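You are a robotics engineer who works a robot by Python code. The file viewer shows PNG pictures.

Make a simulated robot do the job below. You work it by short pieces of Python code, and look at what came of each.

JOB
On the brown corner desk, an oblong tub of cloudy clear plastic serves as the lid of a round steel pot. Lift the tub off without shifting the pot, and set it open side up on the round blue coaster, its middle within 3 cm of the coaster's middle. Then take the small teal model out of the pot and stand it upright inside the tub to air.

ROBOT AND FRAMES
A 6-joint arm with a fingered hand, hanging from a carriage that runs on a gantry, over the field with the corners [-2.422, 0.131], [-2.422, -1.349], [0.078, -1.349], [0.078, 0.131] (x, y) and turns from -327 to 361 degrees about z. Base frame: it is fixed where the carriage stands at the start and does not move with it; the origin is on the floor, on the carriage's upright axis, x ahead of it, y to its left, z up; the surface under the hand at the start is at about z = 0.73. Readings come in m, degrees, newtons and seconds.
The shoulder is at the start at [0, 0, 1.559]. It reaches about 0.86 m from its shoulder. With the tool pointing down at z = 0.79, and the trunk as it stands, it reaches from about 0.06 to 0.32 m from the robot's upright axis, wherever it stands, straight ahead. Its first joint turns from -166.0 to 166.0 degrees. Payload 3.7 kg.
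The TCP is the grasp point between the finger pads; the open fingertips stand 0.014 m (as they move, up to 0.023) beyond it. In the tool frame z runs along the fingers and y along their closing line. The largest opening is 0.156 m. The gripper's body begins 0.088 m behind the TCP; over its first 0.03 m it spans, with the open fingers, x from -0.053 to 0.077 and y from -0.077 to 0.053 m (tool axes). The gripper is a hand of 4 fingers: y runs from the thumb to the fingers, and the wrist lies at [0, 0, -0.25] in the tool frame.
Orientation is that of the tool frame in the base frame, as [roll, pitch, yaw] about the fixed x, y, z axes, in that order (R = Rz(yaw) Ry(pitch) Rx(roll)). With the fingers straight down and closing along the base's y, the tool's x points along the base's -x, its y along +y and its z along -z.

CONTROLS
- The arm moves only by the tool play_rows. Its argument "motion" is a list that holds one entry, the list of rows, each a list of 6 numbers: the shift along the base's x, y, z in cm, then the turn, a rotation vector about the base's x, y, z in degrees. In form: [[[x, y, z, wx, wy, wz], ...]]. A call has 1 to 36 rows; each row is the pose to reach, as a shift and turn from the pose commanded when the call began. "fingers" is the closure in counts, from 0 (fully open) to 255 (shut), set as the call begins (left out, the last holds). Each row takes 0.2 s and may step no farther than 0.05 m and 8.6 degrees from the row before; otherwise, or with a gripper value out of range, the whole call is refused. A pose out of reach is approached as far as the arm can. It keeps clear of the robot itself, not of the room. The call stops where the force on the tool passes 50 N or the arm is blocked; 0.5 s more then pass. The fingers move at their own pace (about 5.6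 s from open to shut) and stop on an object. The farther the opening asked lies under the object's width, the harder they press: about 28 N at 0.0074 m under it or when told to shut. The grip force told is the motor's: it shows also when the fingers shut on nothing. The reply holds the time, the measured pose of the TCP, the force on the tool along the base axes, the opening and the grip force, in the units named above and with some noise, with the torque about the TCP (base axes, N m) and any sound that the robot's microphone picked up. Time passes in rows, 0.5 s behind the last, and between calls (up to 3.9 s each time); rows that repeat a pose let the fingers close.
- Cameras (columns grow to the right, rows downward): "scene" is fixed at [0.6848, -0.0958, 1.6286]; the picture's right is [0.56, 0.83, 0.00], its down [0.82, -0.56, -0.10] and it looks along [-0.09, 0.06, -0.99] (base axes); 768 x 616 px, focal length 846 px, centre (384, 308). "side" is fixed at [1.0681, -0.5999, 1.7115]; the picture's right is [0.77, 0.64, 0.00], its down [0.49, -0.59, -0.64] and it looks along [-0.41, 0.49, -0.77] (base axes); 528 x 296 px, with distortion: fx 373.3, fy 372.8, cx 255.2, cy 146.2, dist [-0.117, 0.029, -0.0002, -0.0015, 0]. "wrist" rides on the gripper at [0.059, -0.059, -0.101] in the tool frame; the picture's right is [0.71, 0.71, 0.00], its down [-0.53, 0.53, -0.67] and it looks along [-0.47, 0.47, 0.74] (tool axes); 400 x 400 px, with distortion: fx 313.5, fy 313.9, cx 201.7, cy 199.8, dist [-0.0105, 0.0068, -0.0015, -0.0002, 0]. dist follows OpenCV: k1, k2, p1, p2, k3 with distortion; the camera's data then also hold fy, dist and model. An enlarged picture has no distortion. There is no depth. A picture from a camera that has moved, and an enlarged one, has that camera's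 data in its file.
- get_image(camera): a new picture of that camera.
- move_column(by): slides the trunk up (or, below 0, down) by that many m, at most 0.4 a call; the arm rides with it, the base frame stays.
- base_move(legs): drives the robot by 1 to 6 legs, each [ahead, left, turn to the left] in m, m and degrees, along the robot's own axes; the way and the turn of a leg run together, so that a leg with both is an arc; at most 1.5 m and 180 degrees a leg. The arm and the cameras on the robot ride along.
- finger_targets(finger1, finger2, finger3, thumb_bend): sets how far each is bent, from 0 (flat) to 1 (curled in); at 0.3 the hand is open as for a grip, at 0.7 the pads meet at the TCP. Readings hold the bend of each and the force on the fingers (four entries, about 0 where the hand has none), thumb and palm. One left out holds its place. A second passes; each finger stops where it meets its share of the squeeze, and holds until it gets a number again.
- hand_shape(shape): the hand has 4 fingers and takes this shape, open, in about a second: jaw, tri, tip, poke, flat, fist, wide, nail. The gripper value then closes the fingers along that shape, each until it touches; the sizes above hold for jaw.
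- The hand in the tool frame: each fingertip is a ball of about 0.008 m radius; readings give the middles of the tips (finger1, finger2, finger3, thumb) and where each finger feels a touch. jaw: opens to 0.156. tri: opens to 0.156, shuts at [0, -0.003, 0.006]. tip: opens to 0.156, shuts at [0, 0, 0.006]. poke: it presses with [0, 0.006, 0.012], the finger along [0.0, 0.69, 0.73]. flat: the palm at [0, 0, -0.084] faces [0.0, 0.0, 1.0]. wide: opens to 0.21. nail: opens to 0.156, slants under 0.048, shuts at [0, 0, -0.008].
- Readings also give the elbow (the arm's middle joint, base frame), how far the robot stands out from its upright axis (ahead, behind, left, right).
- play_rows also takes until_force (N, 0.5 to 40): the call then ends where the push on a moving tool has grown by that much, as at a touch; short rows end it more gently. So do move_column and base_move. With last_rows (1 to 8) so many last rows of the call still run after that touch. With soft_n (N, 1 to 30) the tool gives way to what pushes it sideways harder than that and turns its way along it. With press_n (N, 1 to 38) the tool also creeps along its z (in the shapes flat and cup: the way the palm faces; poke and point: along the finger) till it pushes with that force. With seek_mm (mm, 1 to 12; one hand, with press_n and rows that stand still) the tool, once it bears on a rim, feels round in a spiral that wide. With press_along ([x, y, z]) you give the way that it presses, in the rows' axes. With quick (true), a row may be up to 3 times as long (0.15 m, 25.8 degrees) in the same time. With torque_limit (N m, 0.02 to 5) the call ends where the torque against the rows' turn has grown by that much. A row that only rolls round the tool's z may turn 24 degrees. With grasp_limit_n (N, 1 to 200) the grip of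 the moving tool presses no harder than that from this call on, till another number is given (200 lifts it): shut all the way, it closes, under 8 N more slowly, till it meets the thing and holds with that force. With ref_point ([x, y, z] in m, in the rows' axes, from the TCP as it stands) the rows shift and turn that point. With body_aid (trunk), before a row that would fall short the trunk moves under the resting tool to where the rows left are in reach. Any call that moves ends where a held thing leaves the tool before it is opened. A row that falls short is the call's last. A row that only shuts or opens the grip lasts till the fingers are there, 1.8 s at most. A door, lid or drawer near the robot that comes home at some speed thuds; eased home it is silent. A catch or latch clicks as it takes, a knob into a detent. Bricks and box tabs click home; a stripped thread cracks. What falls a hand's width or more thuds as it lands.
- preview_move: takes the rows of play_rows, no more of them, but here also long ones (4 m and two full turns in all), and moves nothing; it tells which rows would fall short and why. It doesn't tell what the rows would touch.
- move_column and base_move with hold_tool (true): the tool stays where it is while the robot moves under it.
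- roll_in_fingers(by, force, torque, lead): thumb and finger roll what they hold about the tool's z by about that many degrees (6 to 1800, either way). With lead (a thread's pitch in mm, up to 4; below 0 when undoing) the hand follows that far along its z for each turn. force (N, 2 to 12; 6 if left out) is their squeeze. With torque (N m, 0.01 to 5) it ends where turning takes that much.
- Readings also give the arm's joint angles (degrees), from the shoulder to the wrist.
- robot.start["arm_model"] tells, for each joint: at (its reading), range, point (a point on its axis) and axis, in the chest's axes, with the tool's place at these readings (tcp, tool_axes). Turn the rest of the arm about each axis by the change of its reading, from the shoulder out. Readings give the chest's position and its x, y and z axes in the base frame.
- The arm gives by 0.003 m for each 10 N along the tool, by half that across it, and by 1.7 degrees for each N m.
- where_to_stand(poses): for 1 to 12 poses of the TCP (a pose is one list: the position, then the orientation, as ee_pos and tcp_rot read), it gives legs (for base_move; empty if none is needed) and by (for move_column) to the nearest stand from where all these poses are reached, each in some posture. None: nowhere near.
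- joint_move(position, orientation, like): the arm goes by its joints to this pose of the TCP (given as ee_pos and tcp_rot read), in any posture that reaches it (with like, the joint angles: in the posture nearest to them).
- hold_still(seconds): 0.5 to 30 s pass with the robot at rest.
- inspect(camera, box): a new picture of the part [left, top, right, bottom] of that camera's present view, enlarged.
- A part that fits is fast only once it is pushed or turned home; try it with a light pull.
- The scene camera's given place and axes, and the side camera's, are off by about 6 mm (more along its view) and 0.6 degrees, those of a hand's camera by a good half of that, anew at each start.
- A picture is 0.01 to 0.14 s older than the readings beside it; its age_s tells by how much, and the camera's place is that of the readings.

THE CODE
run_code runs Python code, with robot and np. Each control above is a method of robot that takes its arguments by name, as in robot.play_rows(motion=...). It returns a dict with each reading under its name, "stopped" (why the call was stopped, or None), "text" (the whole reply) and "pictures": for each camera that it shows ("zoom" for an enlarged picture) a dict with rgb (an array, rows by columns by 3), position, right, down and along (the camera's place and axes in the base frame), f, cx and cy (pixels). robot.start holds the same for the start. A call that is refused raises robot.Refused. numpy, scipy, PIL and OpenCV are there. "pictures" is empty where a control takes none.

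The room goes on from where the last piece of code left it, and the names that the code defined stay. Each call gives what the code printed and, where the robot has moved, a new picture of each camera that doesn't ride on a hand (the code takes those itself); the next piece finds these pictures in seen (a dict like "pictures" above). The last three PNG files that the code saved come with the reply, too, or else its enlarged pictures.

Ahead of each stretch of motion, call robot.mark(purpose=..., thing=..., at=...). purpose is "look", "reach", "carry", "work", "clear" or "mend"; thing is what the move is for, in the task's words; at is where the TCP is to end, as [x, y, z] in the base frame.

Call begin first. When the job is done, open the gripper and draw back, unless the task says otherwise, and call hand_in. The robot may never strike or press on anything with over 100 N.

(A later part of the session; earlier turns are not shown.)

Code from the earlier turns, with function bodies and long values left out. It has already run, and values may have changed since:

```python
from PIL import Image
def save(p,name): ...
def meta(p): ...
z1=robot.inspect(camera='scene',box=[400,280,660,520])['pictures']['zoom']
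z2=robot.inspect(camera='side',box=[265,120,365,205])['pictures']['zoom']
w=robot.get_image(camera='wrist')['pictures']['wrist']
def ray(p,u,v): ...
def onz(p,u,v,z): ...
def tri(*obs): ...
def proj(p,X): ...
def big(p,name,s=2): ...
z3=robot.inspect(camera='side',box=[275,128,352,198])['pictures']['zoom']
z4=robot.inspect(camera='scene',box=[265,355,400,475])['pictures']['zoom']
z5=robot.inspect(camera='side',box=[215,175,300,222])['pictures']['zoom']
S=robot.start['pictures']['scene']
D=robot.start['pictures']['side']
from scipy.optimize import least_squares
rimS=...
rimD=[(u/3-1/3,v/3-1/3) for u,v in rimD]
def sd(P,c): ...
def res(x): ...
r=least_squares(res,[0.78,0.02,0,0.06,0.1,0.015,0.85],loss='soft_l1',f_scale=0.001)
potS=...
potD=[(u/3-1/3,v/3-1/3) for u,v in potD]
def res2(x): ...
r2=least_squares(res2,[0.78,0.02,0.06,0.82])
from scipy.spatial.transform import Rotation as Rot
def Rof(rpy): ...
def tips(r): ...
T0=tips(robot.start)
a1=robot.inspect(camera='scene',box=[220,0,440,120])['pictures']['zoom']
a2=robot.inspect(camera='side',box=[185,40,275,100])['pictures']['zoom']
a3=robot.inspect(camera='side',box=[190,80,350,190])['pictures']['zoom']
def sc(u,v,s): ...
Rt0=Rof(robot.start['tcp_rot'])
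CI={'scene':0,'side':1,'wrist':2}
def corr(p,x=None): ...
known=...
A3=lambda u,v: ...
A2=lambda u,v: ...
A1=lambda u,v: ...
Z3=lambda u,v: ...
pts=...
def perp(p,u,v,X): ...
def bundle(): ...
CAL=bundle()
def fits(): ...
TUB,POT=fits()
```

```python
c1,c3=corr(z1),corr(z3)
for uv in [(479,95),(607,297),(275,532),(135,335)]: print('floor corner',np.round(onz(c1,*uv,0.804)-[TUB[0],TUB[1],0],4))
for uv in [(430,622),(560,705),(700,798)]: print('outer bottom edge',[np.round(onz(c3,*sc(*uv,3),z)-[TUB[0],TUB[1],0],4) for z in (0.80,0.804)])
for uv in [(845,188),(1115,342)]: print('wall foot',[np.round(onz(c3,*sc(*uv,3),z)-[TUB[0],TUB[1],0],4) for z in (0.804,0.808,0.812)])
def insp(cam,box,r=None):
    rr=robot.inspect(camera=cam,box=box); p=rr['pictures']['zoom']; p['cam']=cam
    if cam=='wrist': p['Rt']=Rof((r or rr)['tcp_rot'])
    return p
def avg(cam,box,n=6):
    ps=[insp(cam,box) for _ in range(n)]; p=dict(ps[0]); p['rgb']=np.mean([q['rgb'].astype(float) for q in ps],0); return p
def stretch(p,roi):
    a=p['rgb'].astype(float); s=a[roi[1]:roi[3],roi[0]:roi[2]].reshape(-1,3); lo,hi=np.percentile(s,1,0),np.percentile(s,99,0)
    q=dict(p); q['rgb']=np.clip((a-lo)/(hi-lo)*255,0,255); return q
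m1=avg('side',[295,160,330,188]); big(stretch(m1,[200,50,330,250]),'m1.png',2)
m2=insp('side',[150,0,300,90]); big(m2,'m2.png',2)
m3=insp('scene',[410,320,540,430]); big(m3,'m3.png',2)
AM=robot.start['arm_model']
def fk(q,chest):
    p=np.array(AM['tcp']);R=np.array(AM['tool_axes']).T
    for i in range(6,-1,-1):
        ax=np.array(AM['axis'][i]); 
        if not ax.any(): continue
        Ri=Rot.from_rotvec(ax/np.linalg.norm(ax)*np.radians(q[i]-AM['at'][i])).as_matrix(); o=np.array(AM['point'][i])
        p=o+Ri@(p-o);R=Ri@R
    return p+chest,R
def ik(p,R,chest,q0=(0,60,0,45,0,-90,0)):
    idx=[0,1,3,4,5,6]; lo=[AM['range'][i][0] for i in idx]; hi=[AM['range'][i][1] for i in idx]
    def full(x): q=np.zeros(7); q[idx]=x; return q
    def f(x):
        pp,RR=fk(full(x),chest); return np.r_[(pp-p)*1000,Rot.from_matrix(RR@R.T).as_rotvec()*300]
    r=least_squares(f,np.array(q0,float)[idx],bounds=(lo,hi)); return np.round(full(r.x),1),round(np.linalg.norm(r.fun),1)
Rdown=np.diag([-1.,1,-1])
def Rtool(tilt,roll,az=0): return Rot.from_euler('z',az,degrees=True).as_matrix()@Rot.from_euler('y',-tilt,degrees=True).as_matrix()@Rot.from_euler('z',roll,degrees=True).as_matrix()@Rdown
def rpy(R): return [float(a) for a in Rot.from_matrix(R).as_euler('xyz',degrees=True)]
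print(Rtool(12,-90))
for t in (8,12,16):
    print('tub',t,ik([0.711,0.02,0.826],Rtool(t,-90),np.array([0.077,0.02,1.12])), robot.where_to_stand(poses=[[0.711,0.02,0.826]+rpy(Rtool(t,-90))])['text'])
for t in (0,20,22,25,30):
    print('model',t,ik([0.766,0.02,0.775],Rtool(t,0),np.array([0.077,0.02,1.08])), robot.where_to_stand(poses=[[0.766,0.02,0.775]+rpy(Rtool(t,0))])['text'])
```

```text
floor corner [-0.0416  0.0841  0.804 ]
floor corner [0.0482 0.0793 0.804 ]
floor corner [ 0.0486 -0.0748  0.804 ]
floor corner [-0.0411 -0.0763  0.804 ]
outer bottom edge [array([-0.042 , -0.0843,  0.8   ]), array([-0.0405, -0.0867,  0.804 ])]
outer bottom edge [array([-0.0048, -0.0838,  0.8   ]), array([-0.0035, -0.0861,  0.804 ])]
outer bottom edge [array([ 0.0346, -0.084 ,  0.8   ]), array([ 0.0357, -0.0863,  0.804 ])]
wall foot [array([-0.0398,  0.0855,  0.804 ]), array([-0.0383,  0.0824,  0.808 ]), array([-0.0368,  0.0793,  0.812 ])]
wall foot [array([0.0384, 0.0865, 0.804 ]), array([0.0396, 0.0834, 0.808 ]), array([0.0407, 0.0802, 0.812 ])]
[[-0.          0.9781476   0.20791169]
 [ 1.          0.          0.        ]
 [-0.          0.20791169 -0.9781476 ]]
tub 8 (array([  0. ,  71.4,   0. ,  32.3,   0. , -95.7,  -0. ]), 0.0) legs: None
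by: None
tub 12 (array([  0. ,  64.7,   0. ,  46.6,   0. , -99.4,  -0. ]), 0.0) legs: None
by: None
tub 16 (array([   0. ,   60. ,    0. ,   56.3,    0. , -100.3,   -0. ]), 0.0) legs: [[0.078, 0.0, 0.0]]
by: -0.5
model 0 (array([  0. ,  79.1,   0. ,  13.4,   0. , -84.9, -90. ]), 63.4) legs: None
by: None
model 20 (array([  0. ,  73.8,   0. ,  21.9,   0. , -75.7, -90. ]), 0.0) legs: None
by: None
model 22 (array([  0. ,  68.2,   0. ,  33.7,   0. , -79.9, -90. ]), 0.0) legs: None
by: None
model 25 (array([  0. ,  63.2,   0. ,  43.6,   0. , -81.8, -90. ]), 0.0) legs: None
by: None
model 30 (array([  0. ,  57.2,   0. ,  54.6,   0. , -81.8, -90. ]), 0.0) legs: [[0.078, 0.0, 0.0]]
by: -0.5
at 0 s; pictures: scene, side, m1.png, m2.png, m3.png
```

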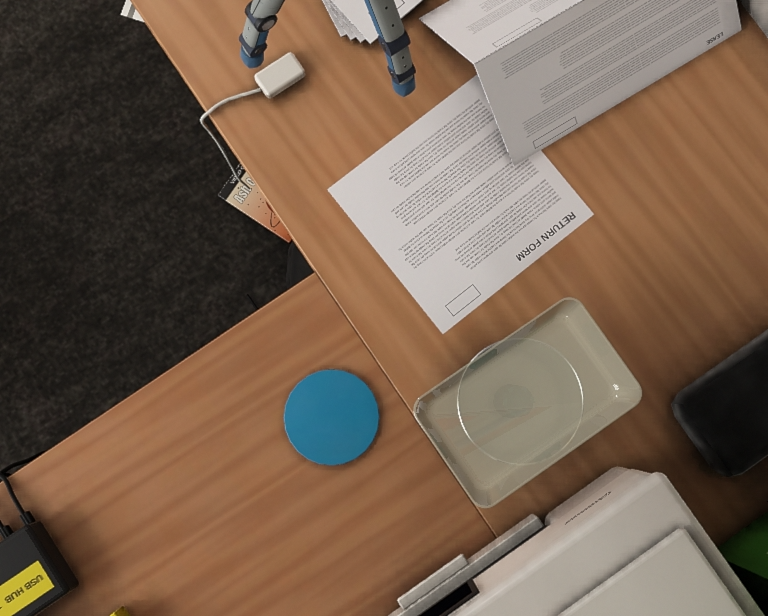

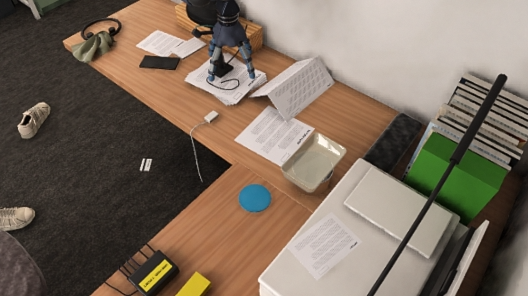

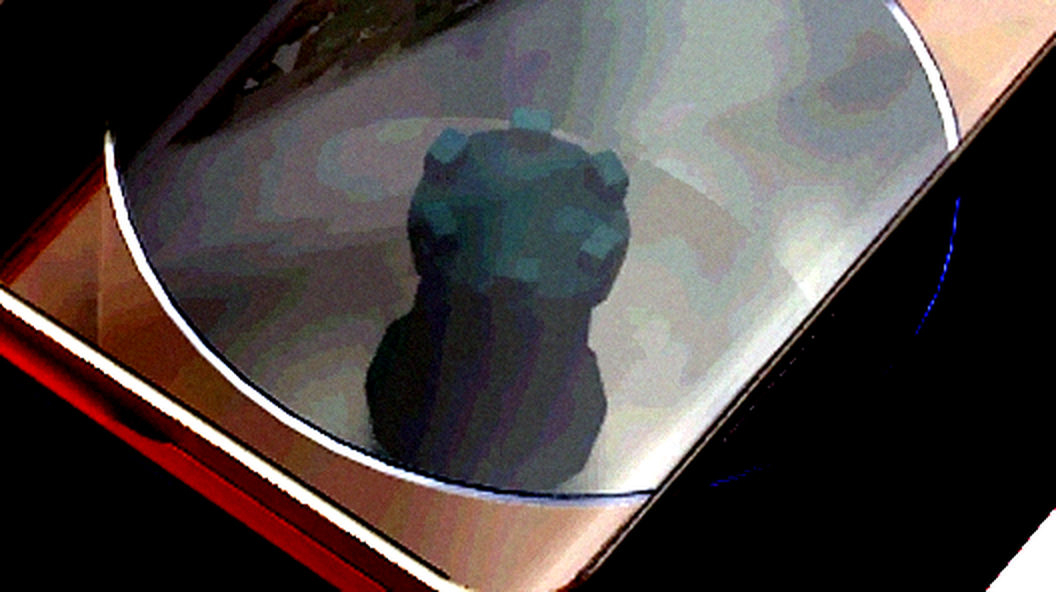

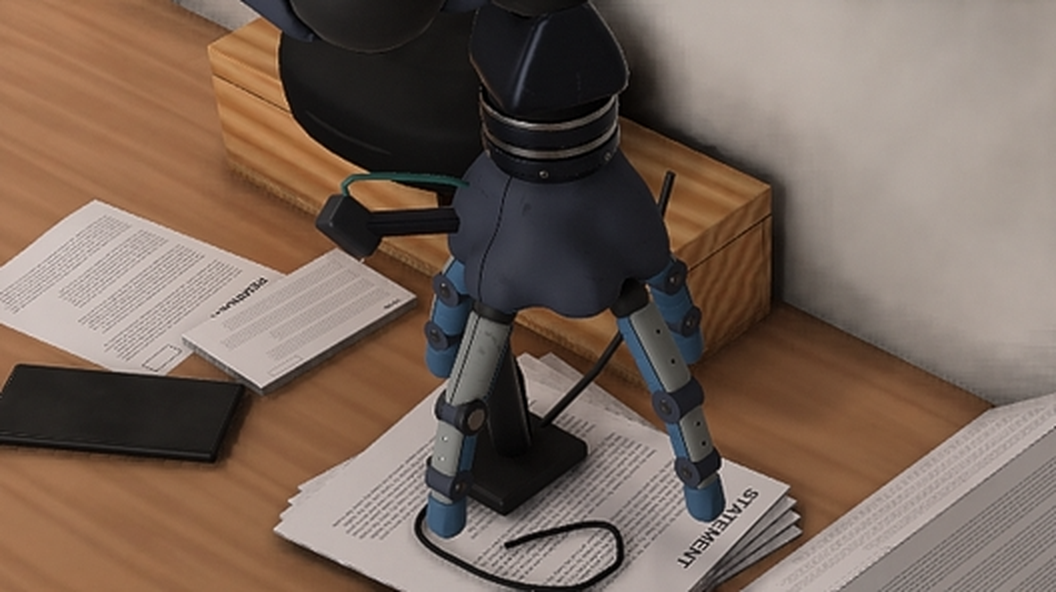

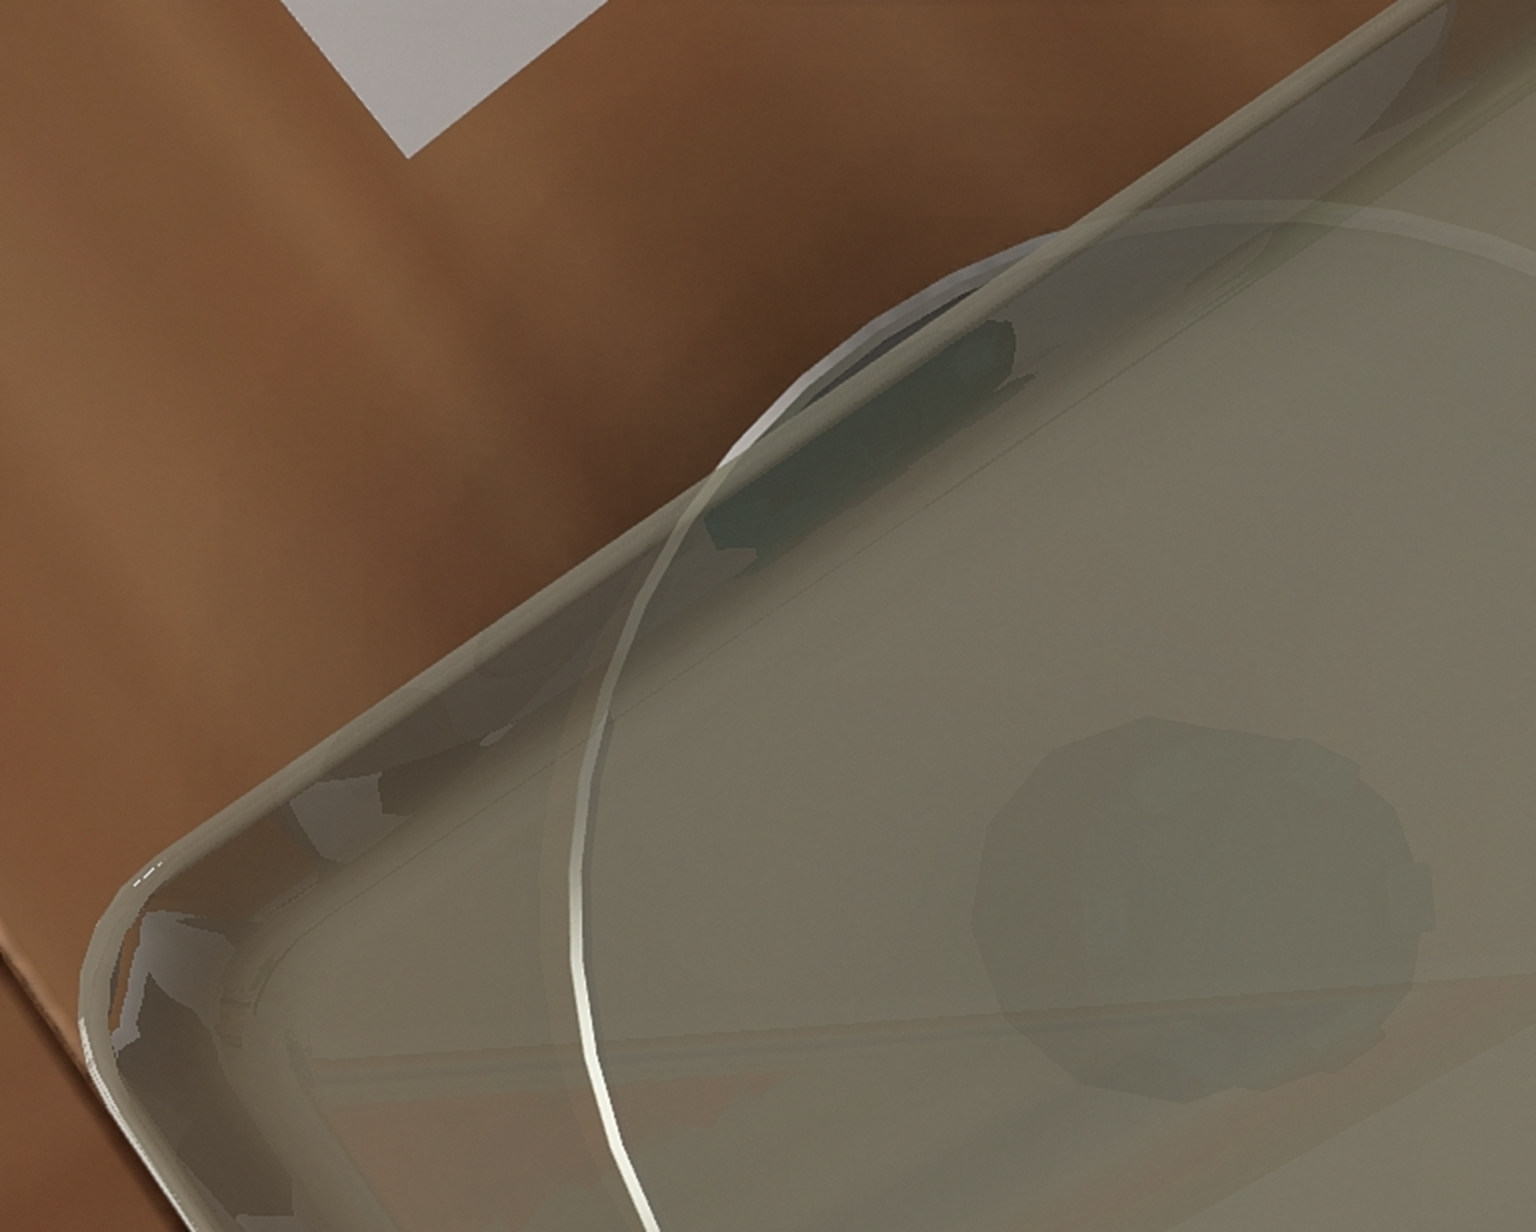

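```python
from scipy.spatial.transform import Slerp
P0=np.array(robot.start['ee_pos']);R0=Rof(robot.start['tcp_rot'])
def row(p,R,pb,Rb): return [float(a) for a in np.r_[(np.array(p)-pb)*100,np.degrees(Rot.from_matrix(R@Rb.T).as_rotvec())]]
def line(pa,Ra,pb,Rb,n,ease=True):
    sl=Slerp([0,1],Rot.from_matrix([Ra,Rb])); out=[]
    for i in range(1,n+1):
        s=i/n
        if ease: s=0.5*s+0.5*(3*s*s-2*s**3)
        s=min(s,1.0)
        out.append((np.array(pa)+(np.array(pb)-pa)*s,sl(s).as_matrix()))
    return out
ch=np.array(robot.start['chest position'])
for x in (0.52,0.54,0.55,0.56,0.565,0.57):
    Rg=Rtool(13,-90);pg=[x,0,0.9845]
    rows=[row(p,R,P0,R0) for p,R in line(P0,R0,pg,Rg,14)]
    wr=np.array(pg)-0.25*Rg[:,2]
    print(x,round(np.linalg.norm(wr-ch),4),ik(pg,Rg,ch),robot.preview_move(motion=[rows])['text'])
cm1,cm3=corr(m1),corr(m3)
print('tower top',tri((cm1,*sc(522,195,2)),(cm3,*sc(1258,912,2))))
print('tower base',tri((cm1,*sc(486,397,2)),(cm3,*sc(1165,910,2))))
```

```text
0.52 0.5697 (array([ -0. ,  30.3,   0. ,  55.3,   0. , -72.6,   0. ]), 0.0) every row is in reach
fingertips at the last pose, as now bent (base frame): [[0.522, 0.086, 0.979], [0.605, 0.0, 0.998], [0.522, -0.086, 0.979], [0.438, 0.0, 0.959]]
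0.54 0.5861 (array([ -0. ,  35.7,   0. ,  45.4,   0. , -68.1,   0. ]), 0.0) every row is in reach
fingertips at the last pose, as now bent (base frame): [[0.542, 0.086, 0.979], [0.625, 0.0, 0.998], [0.542, -0.086, 0.979], [0.458, 0.0, 0.959]]
0.55 0.5944 (array([ -0. ,  39.1,   0. ,  39. ,   0. , -65.1,   0. ]), 0.0) every row is in reach
fingertips at the last pose, as now bent (base frame): [[0.552, 0.086, 0.979], [0.635, 0.0, 0.998], [0.552, -0.086, 0.979], [0.468, 0.0, 0.959]]
0.56 0.6027 (array([ -0. ,  43.4,   0. ,  30.4,   0. , -60.8,   0. ]), 0.0) every row is in reach
fingertips at the last pose, as now bent (base frame): [[0.562, 0.086, 0.979], [0.645, 0.0, 0.998], [0.562, -0.086, 0.979], [0.478, 0.0, 0.959]]
0.565 0.6069 (array([ -0. ,  46.6,   0. ,  23.6,   0. , -57.2,   0. ]), 0.0) every row is in reach
fingertips at the last pose, as now bent (base frame): [[0.567, 0.086, 0.979], [0.65, 0.0, 0.998], [0.567, -0.086, 0.979], [0.483, 0.0, 0.959]]
0.57 0.6111 (array([ -0. ,  51.3,   0. ,  13.4,   0. , -51.6,   0. ]), 1.6) every row is in reach
fingertips at the last pose, as now bent (base frame): [[0.572, 0.086, 0.979], [0.655, 0.0, 0.998], [0.572, -0.086, 0.979], [0.488, 0.0, 0.959]]
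tower top (array([0.76731758, 0.01986454, 0.78829408]), [0.0003199511480680003, 0.00031995114806778325])
tower base (array([0.7674849 , 0.01977481, 0.73696387]), [4.499923864289337e-06, 4.499923864328868e-06])
at 0 s; pictures: scene, side
```

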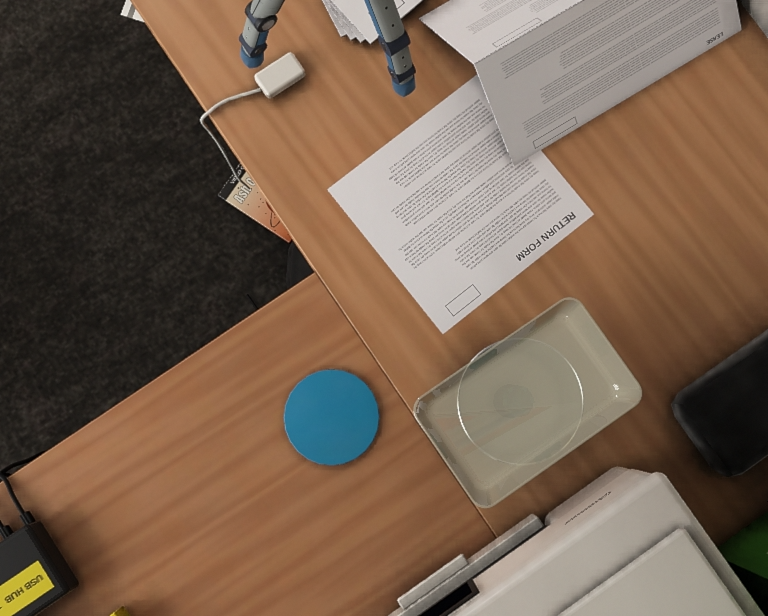

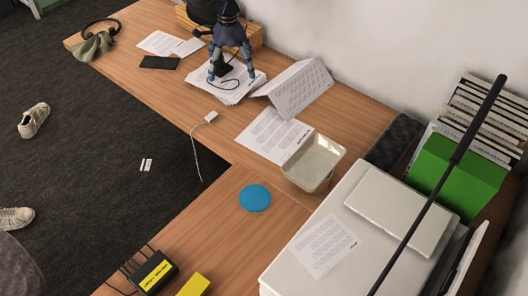

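```python
def show(r):
    print({k:r.get(k) for k in ('stopped','t','ee_pos','tcp_rot','contact_force','moment','finger_gap','grip_force','bend','finger forces','fingertips','joint angles','robot x, y, heading','chest position')})
robot.mark(purpose='reach',thing='oblong tub of cloudy clear plastic',at=[0.711,0.0206,0.826])
r=robot.hand_shape(shape='tip'); show(r)
r=robot.base_move(legs=[[0.078,0.0206,0]]); show(r)
ch=np.array(r['chest position']); print(r['chest axes'])
Rg=Rtool(13,-90); p1=np.array([0.632,ch[1],0.985])
q,e=ik(p1,Rg,ch); print(q,e)
if r['stopped'] is None and e<0.5:
    r=robot.joint_move(position=[float(a) for a in p1],orientation=rpy(Rg),like=[float(a) for a in q]); show(r)
```

```text
{'stopped': None, 't': 0.9, 'ee_pos': [0.4071, 0.0636, 0.9845], 'tcp_rot': [-180.0, 0.0, 179.9], 'contact_force': [-0.9, 0.5, -0.1], 'moment': [0.02, 0.02, 0.0], 'finger_gap': 0.156, 'grip_force': 0.0, 'bend': [0.07, 0.3, 0.07, 0.21], 'finger forces': [0.0, 0.0, 0.0, 0.0, 0.0, 0.0], 'fingertips': [[0.1121, 0.0, -0.0091], [-0.0001, 0.0856, 0.0062], [-0.1122, 0.0003, -0.0098], [0.0003, -0.0858, 0.0055]], 'joint angles': [0.2, 26.3, 0.0, 63.7, -63.3, -90.0, -26.9], 'robot x, y, heading': [0.0011, -0.0011, 0.0], 'chest position': [-0.0, -0.0003, 1.559]}
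{'stopped': None, 't': 2.2, 'ee_pos': [0.4849, 0.0847, 0.984], 'tcp_rot': [-180.0, 0.0, 179.9], 'contact_force': [-0.4, -0.7, -0.8], 'moment': [0.01, 0.01, 0.0], 'finger_gap': 0.1557, 'grip_force': 0.1, 'bend': [0.04, 0.3, 0.04, 0.3], 'finger forces': [0.0, 0.0, 0.0, 0.1, 0.0, 0.1], 'fingertips': [[0.1141, 0.0001, -0.0121], [-0.0001, 0.0856, 0.0062], [-0.1146, 0.0, -0.0121], [0.0003, -0.0858, 0.0055]], 'joint angles': [0.2, 26.3, 0.0, 63.7, -63.3, -90.0, -26.9], 'robot x, y, heading': [0.0796, 0.0217, 0.2], 'chest position': [0.0771, 0.0208, 1.5591]}
[[1.0, 0.0009, 0.0], [-0.0009, 1.0, 0.0], [0.0, 0.0, 1.0]]
[  0.   40.9   0.   35.4   0.  -63.4  -0. ] 0.0
{'stopped': None, 't': 4.1, 'ee_pos': [0.6317, 0.0208, 0.9858], 'tcp_rot': [167.1, -0.1, 89.8], 'contact_force': [0.1, -0.9, -0.8], 'moment': [0.0, -0.03, 0.0], 'finger_gap': 0.1556, 'grip_force': 0.0, 'bend': [0.03, 0.3, 0.04, 0.3], 'finger forces': [0.1, 0.1, 0.1, 0.0, 0.0, 0.0], 'fingertips': [[0.1153, 0.0006, -0.0126], [-0.0001, 0.0856, 0.0062], [-0.1146, 0.0, -0.0121], [0.0003, -0.0858, 0.0055]], 'joint angles': [0.2, 41.0, 0.0, 35.5, -0.3, -63.6, 0.3], 'robot x, y, heading': [0.08, 0.0218, 0.2], 'chest position': [0.0774, 0.0209, 1.5591]}
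at 4 s; pictures: scene, side
```

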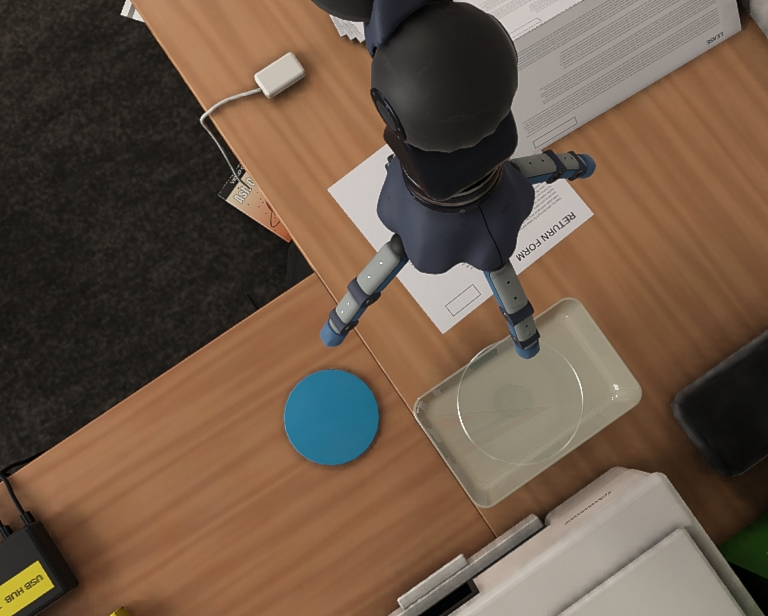

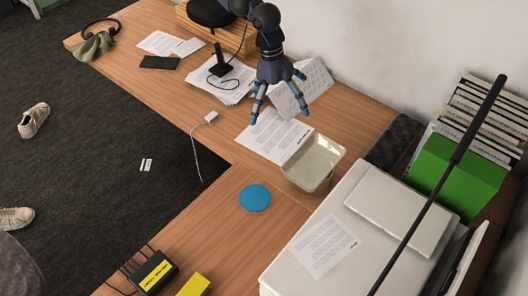

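```python
from PIL import ImageDraw
def rimpts(c,n=10):
    cx,cy,th,a,b,rr,z=c; out=[]
    for k,(sx,sy) in enumerate([(1,1),(-1,1),(-1,-1),(1,-1)]):
        for t in np.linspace(k*np.pi/2,(k+1)*np.pi/2,n): out.append([sx*(a-rr)+rr*np.cos(t),sy*(b-rr)+rr*np.sin(t)])
    out=np.array(out+[out[0]]); R=np.array([[np.cos(th),-np.sin(th)],[np.sin(th),np.cos(th)]])
    return np.c_[out@R.T+[cx,cy],np.full(len(out),z)]
def circ(cx,cy,rr,z,n=48):
    t=np.linspace(0,2*np.pi,n+1); return np.c_[cx+rr*np.cos(t),cy+rr*np.sin(t),np.full(n+1,z)]
def over(p,name,curves=(),balls=None,s=2,gain=1):
    im=Image.fromarray(np.clip(np.asarray(p['rgb']).astype(float)*gain,0,255).astype(np.uint8)); im=im.resize((im.width*s,im.height*s),Image.LANCZOS); d=ImageDraw.Draw(im); c=corr(p)
    for cv in curves: d.line([tuple(x) for x in (proj(c,cv)+.5)*s-.5],fill=(255,40,40),width=1)
    if balls is not None:
        for X,uv in zip(balls,(proj(c,balls)+.5)*s-.5):
            rad=0.009*c['f']*s/((X-c['position'])@c['along'])
            if rad>0: d.ellipse([uv[0]-rad,uv[1]-rad,uv[0]+rad,uv[1]+rad],outline=(255,255,0))
    im.save(name)
def wrist(r):
    p=robot.get_image(camera='wrist')['pictures']['wrist']; p['cam']='wrist'; p['Rt']=Rof(r['tcp_rot']); return p
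CO=np.array([0.6755,-0.1444,0.734])
cur=[rimpts(TUB),circ(*POT),circ(CO[0],CO[1],0.05,CO[2])]
b1=insp('scene',[300,130,660,520]); over(b1,'b1.png',cur,tips(r))
b2=insp('side',[225,55,355,215]); over(b2,'b2.png',cur,tips(r),3)
w1=wrist(r); over(w1,'w1.png',cur,tips(r),3); r1=r
```

```text
at 4 s; pictures: b1.png, b2.png, w1.png
```

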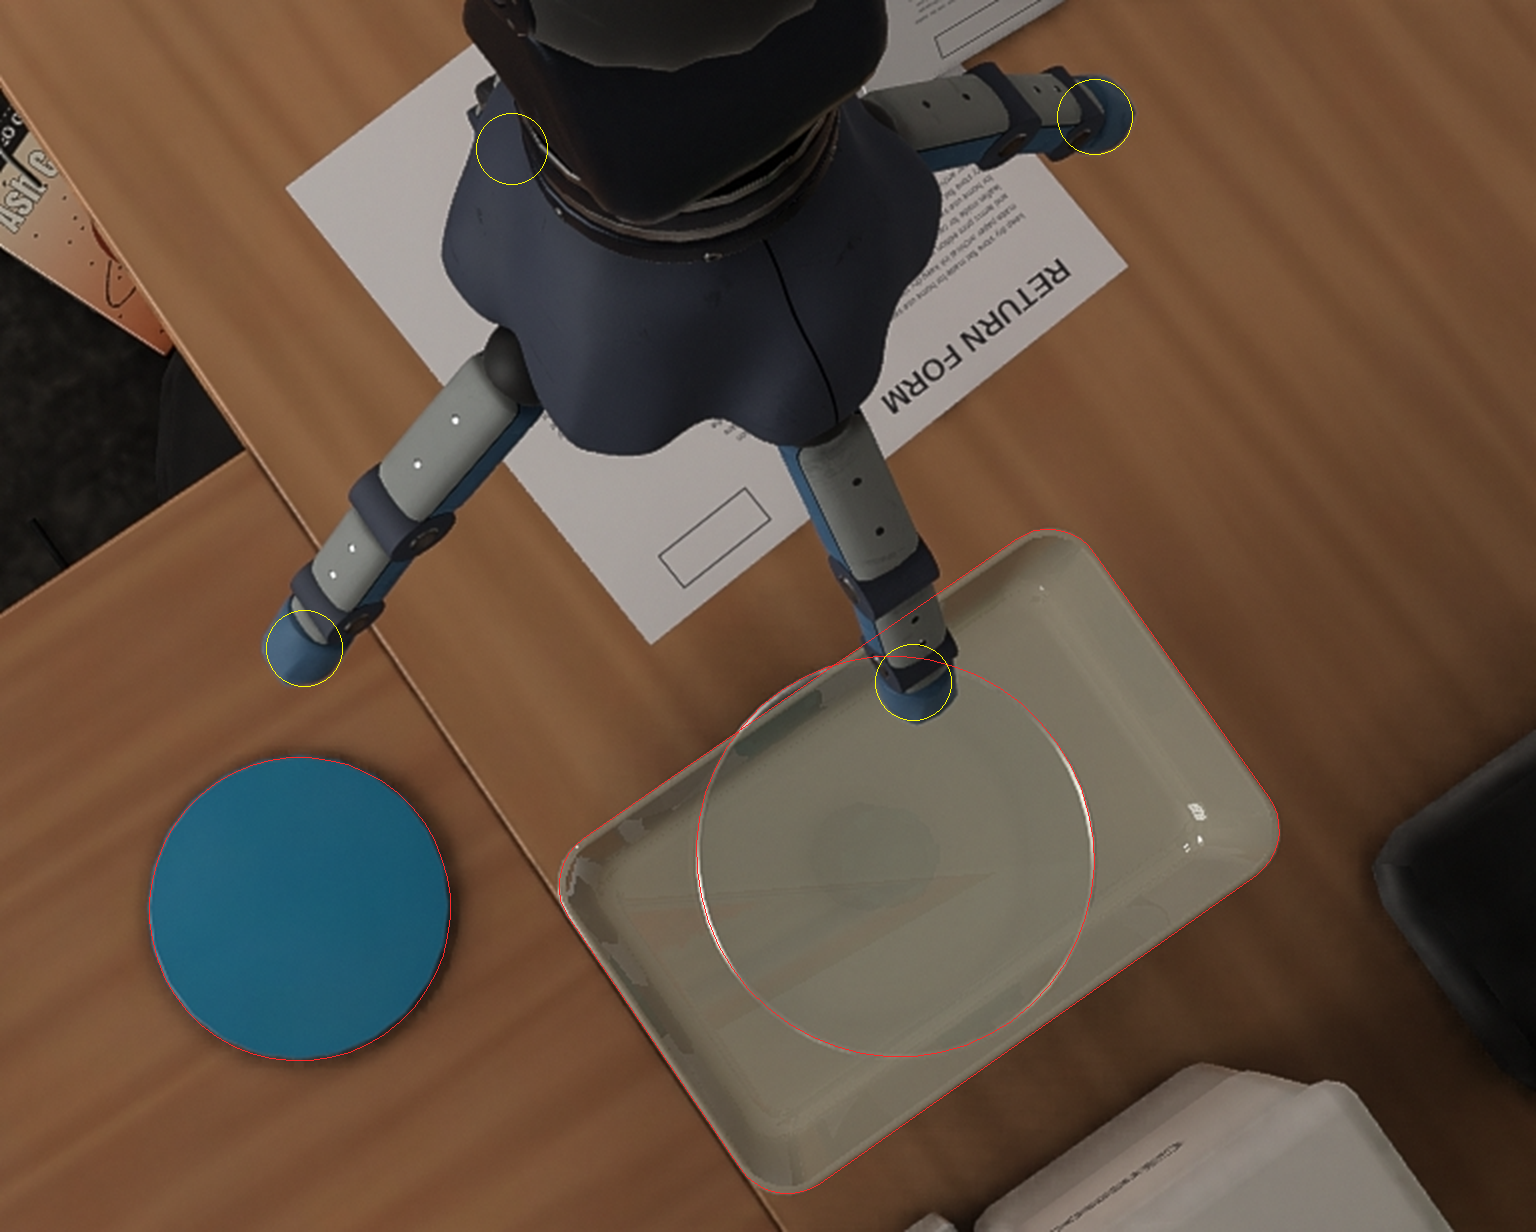

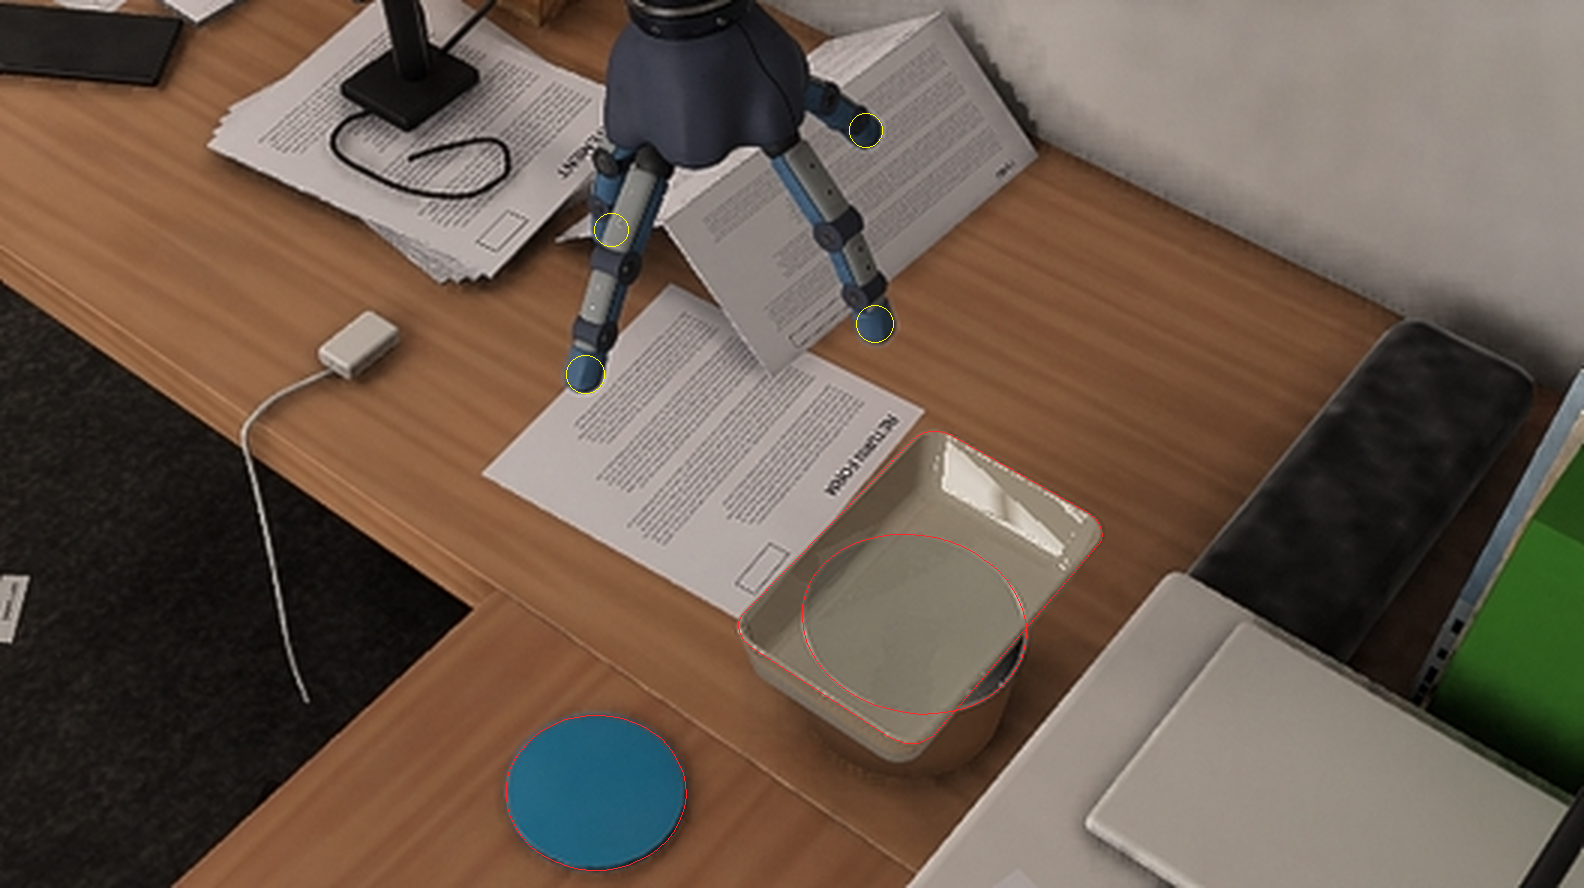

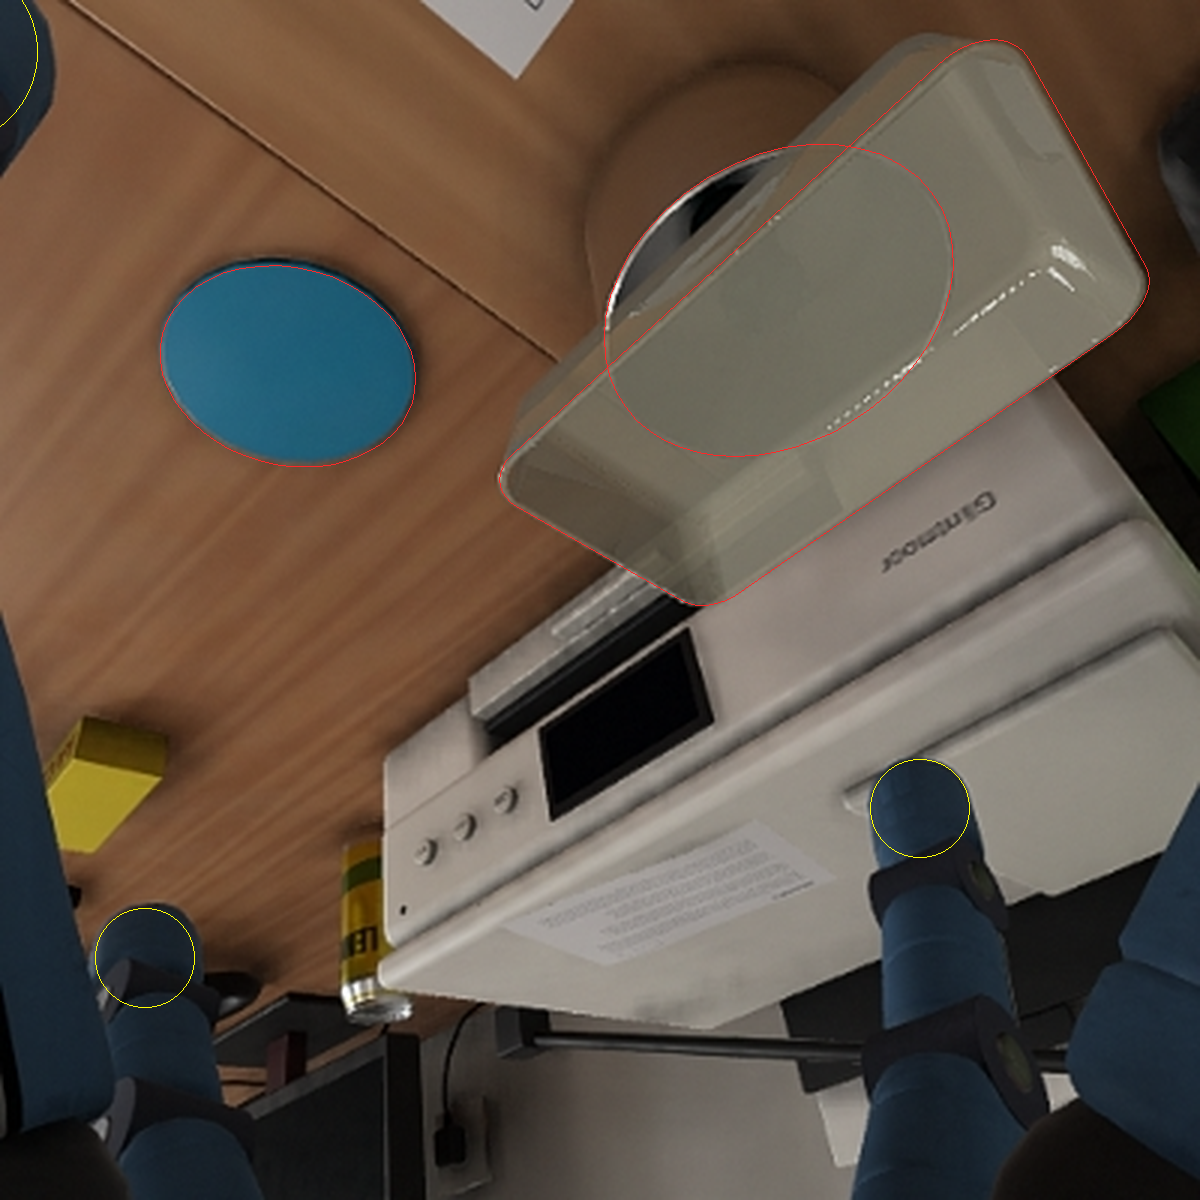

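```python
print(ik(p1,Rg,ch-[0,0,0.21]))
r=robot.move_column(by=-0.21,hold_tool=True); show(r); print(r['text'])
```

```text
(array([   0. ,   42.1,    0. ,   79.3,    0. , -108.3,   -0. ]), 0.0)
{'stopped': None, 't': 7.7, 'ee_pos': [0.6318, 0.0208, 0.9861], 'tcp_rot': [167.2, 0.0, 90.0], 'contact_force': [-0.6, 0.3, -0.4], 'moment': [0.01, 0.04, -0.01], 'finger_gap': 0.1556, 'grip_force': 0.0, 'bend': [0.03, 0.3, 0.04, 0.3], 'finger forces': [0.0, 0.0, 0.1, 0.0, 0.0, 0.0], 'fingertips': [[0.1153, 0.0006, -0.0126], [-0.0001, 0.0856, 0.0062], [-0.1146, 0.0, -0.0121], [0.0003, -0.0858, 0.0055]], 'joint angles': [0.1, 42.2, 0.0, 79.1, 0.1, -108.3, -0.1], 'robot x, y, heading': [0.08, 0.0218, 0.2], 'chest position': [0.0774, 0.022, 1.3512]}
t: 7.7
ee_pos: [0.6318, 0.0208, 0.9861]
tcp_rot: [167.2, 0.0, 90.0]
contact_force: [-0.6, 0.3, -0.4]
moment: [0.01, 0.04, -0.01]
finger_gap: 0.1556
grip_force: 0.0
shape: tip
bend: [0.03, 0.3, 0.04, 0.3]
finger forces: [0.0, 0.0, 0.1, 0.0, 0.0, 0.0]
fingertips: [[0.1153, 0.0006, -0.0126], [-0.0001, 0.0856, 0.0062], [-0.1146, 0.0, -0.0121], [0.0003, -0.0858, 0.0055]]
joint angles: [0.1, 42.2, 0.0, 79.1, 0.1, -108.3, -0.1]
elbow: [0.3318, 0.021, 1.1223]
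trunk travel left (down, up): [-0.415, 0.264]
robot x, y, heading: [0.08, 0.0218, 0.2]
stands out: [0.651, 0.094, 0.125, 0.126]
chest position: [0.0774, 0.022, 1.3512]
chest axes: [[1.0, 0.0009, 0.0], [-0.0009, 1.0, 0.0], [0.0, 0.0, 1.0]]
at 8 s; pictures: scene, side
```

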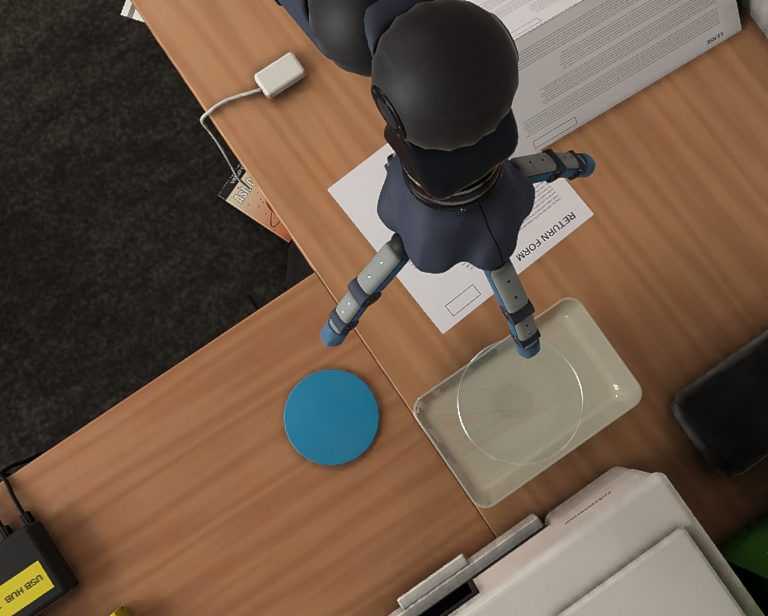

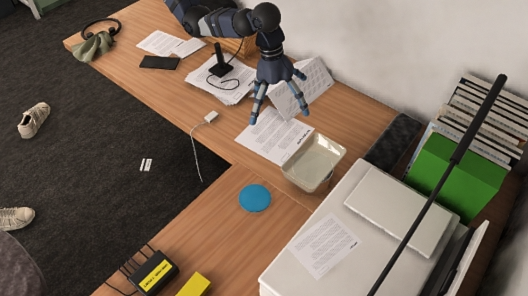

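```python
def pose(r): return np.array(r['ee_pos']),Rof(r['tcp_rot'])
def play(path,base,**kw):
    return robot.play_rows(motion=[[row(p,R,*base) for p,R in path]],**kw)
def prev(path,base):
    t=robot.preview_move(motion=[[row(p,R,*base) for p,R in path]])['text']; print(t); return t.startswith('every row')
G=np.array([0.7106,0.0206,0.8268]); pre=G-0.076*Rg[:,2]
b=pose(r); path=line(*b,pre,Rg,9)
if prev(path,b):
    r=play(path,b,fingers=200); show(r)
    if r['stopped'] is None:
        by=1.125-r['chest position'][2]; print(by,ik(pre,Rg,np.array(r['chest position'])+[0,0,by]))
        r=robot.move_column(by=float(by),hold_tool=True); show(r)
b2=insp('side',[250,90,355,215]); over(b2,'b2.png',cur,tips(r),3)
w2=wrist(r); over(w2,'w2.png',cur+[np.array([r['ee_pos'],G+0.0065*Rg[:,2]])],tips(r),3,1.3); r2_=r
```

```text
every row is in reach
fingertips at the last pose, as now bent (base frame): [[0.691, 0.136, 0.911], [0.779, 0.021, 0.914], [0.691, -0.094, 0.911], [0.611, 0.021, 0.874]]
{'stopped': None, 't': 9.9, 'ee_pos': [0.6937, 0.0198, 0.9002], 'tcp_rot': [167.2, 0.0, 90.0], 'contact_force': [-0.9, -0.8, -0.1], 'moment': [0.01, -0.03, 0.0], 'finger_gap': 0.0465, 'grip_force': 0.0, 'bend': [0.03, 0.6, 0.04, 0.56], 'finger forces': [0.1, 0.0, 0.1, 0.1, 0.0, 0.0], 'fingertips': [[0.1153, 0.0006, -0.0126], [0.0012, 0.0282, 0.006], [-0.1146, 0.0, -0.0121], [-0.0002, -0.0351, 0.0054]], 'joint angles': [0.1, 54.0, 0.0, 36.0, -0.2, -77.1, 0.2], 'robot x, y, heading': [0.08, 0.0218, 0.2], 'chest position': [0.0774, 0.022, 1.3512]}
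-0.22619999999999996 (array([   0.1,   65.8,    0. ,   60. ,    0.1, -112.8,   -0.2]), 0.0)
{'stopped': None, 't': 13.7, 'ee_pos': [0.6937, 0.0203, 0.8999], 'tcp_rot': [166.9, 0.1, 89.9], 'contact_force': [-0.4, -0.1, 0.1], 'moment': [0.01, -0.03, -0.01], 'finger_gap': 0.0331, 'grip_force': 0.1, 'bend': [0.0, 0.61, 0.01, 0.61], 'finger forces': [0.0, 0.0, 0.1, 0.1, 0.0, 0.0], 'fingertips': [[0.115, -0.0001, -0.0101], [0.0, 0.0253, 0.0057], [-0.1154, -0.0007, -0.0108], [0.0002, -0.0248, 0.0061]], 'joint angles': [0.1, 65.9, 0.0, 60.1, 0.1, -113.0, -0.1], 'robot x, y, heading': [0.08, 0.0218, 0.2], 'chest position': [0.078, 0.0214, 1.1225]}
at 14 s; pictures: scene, side, b2.png, w2.png
```

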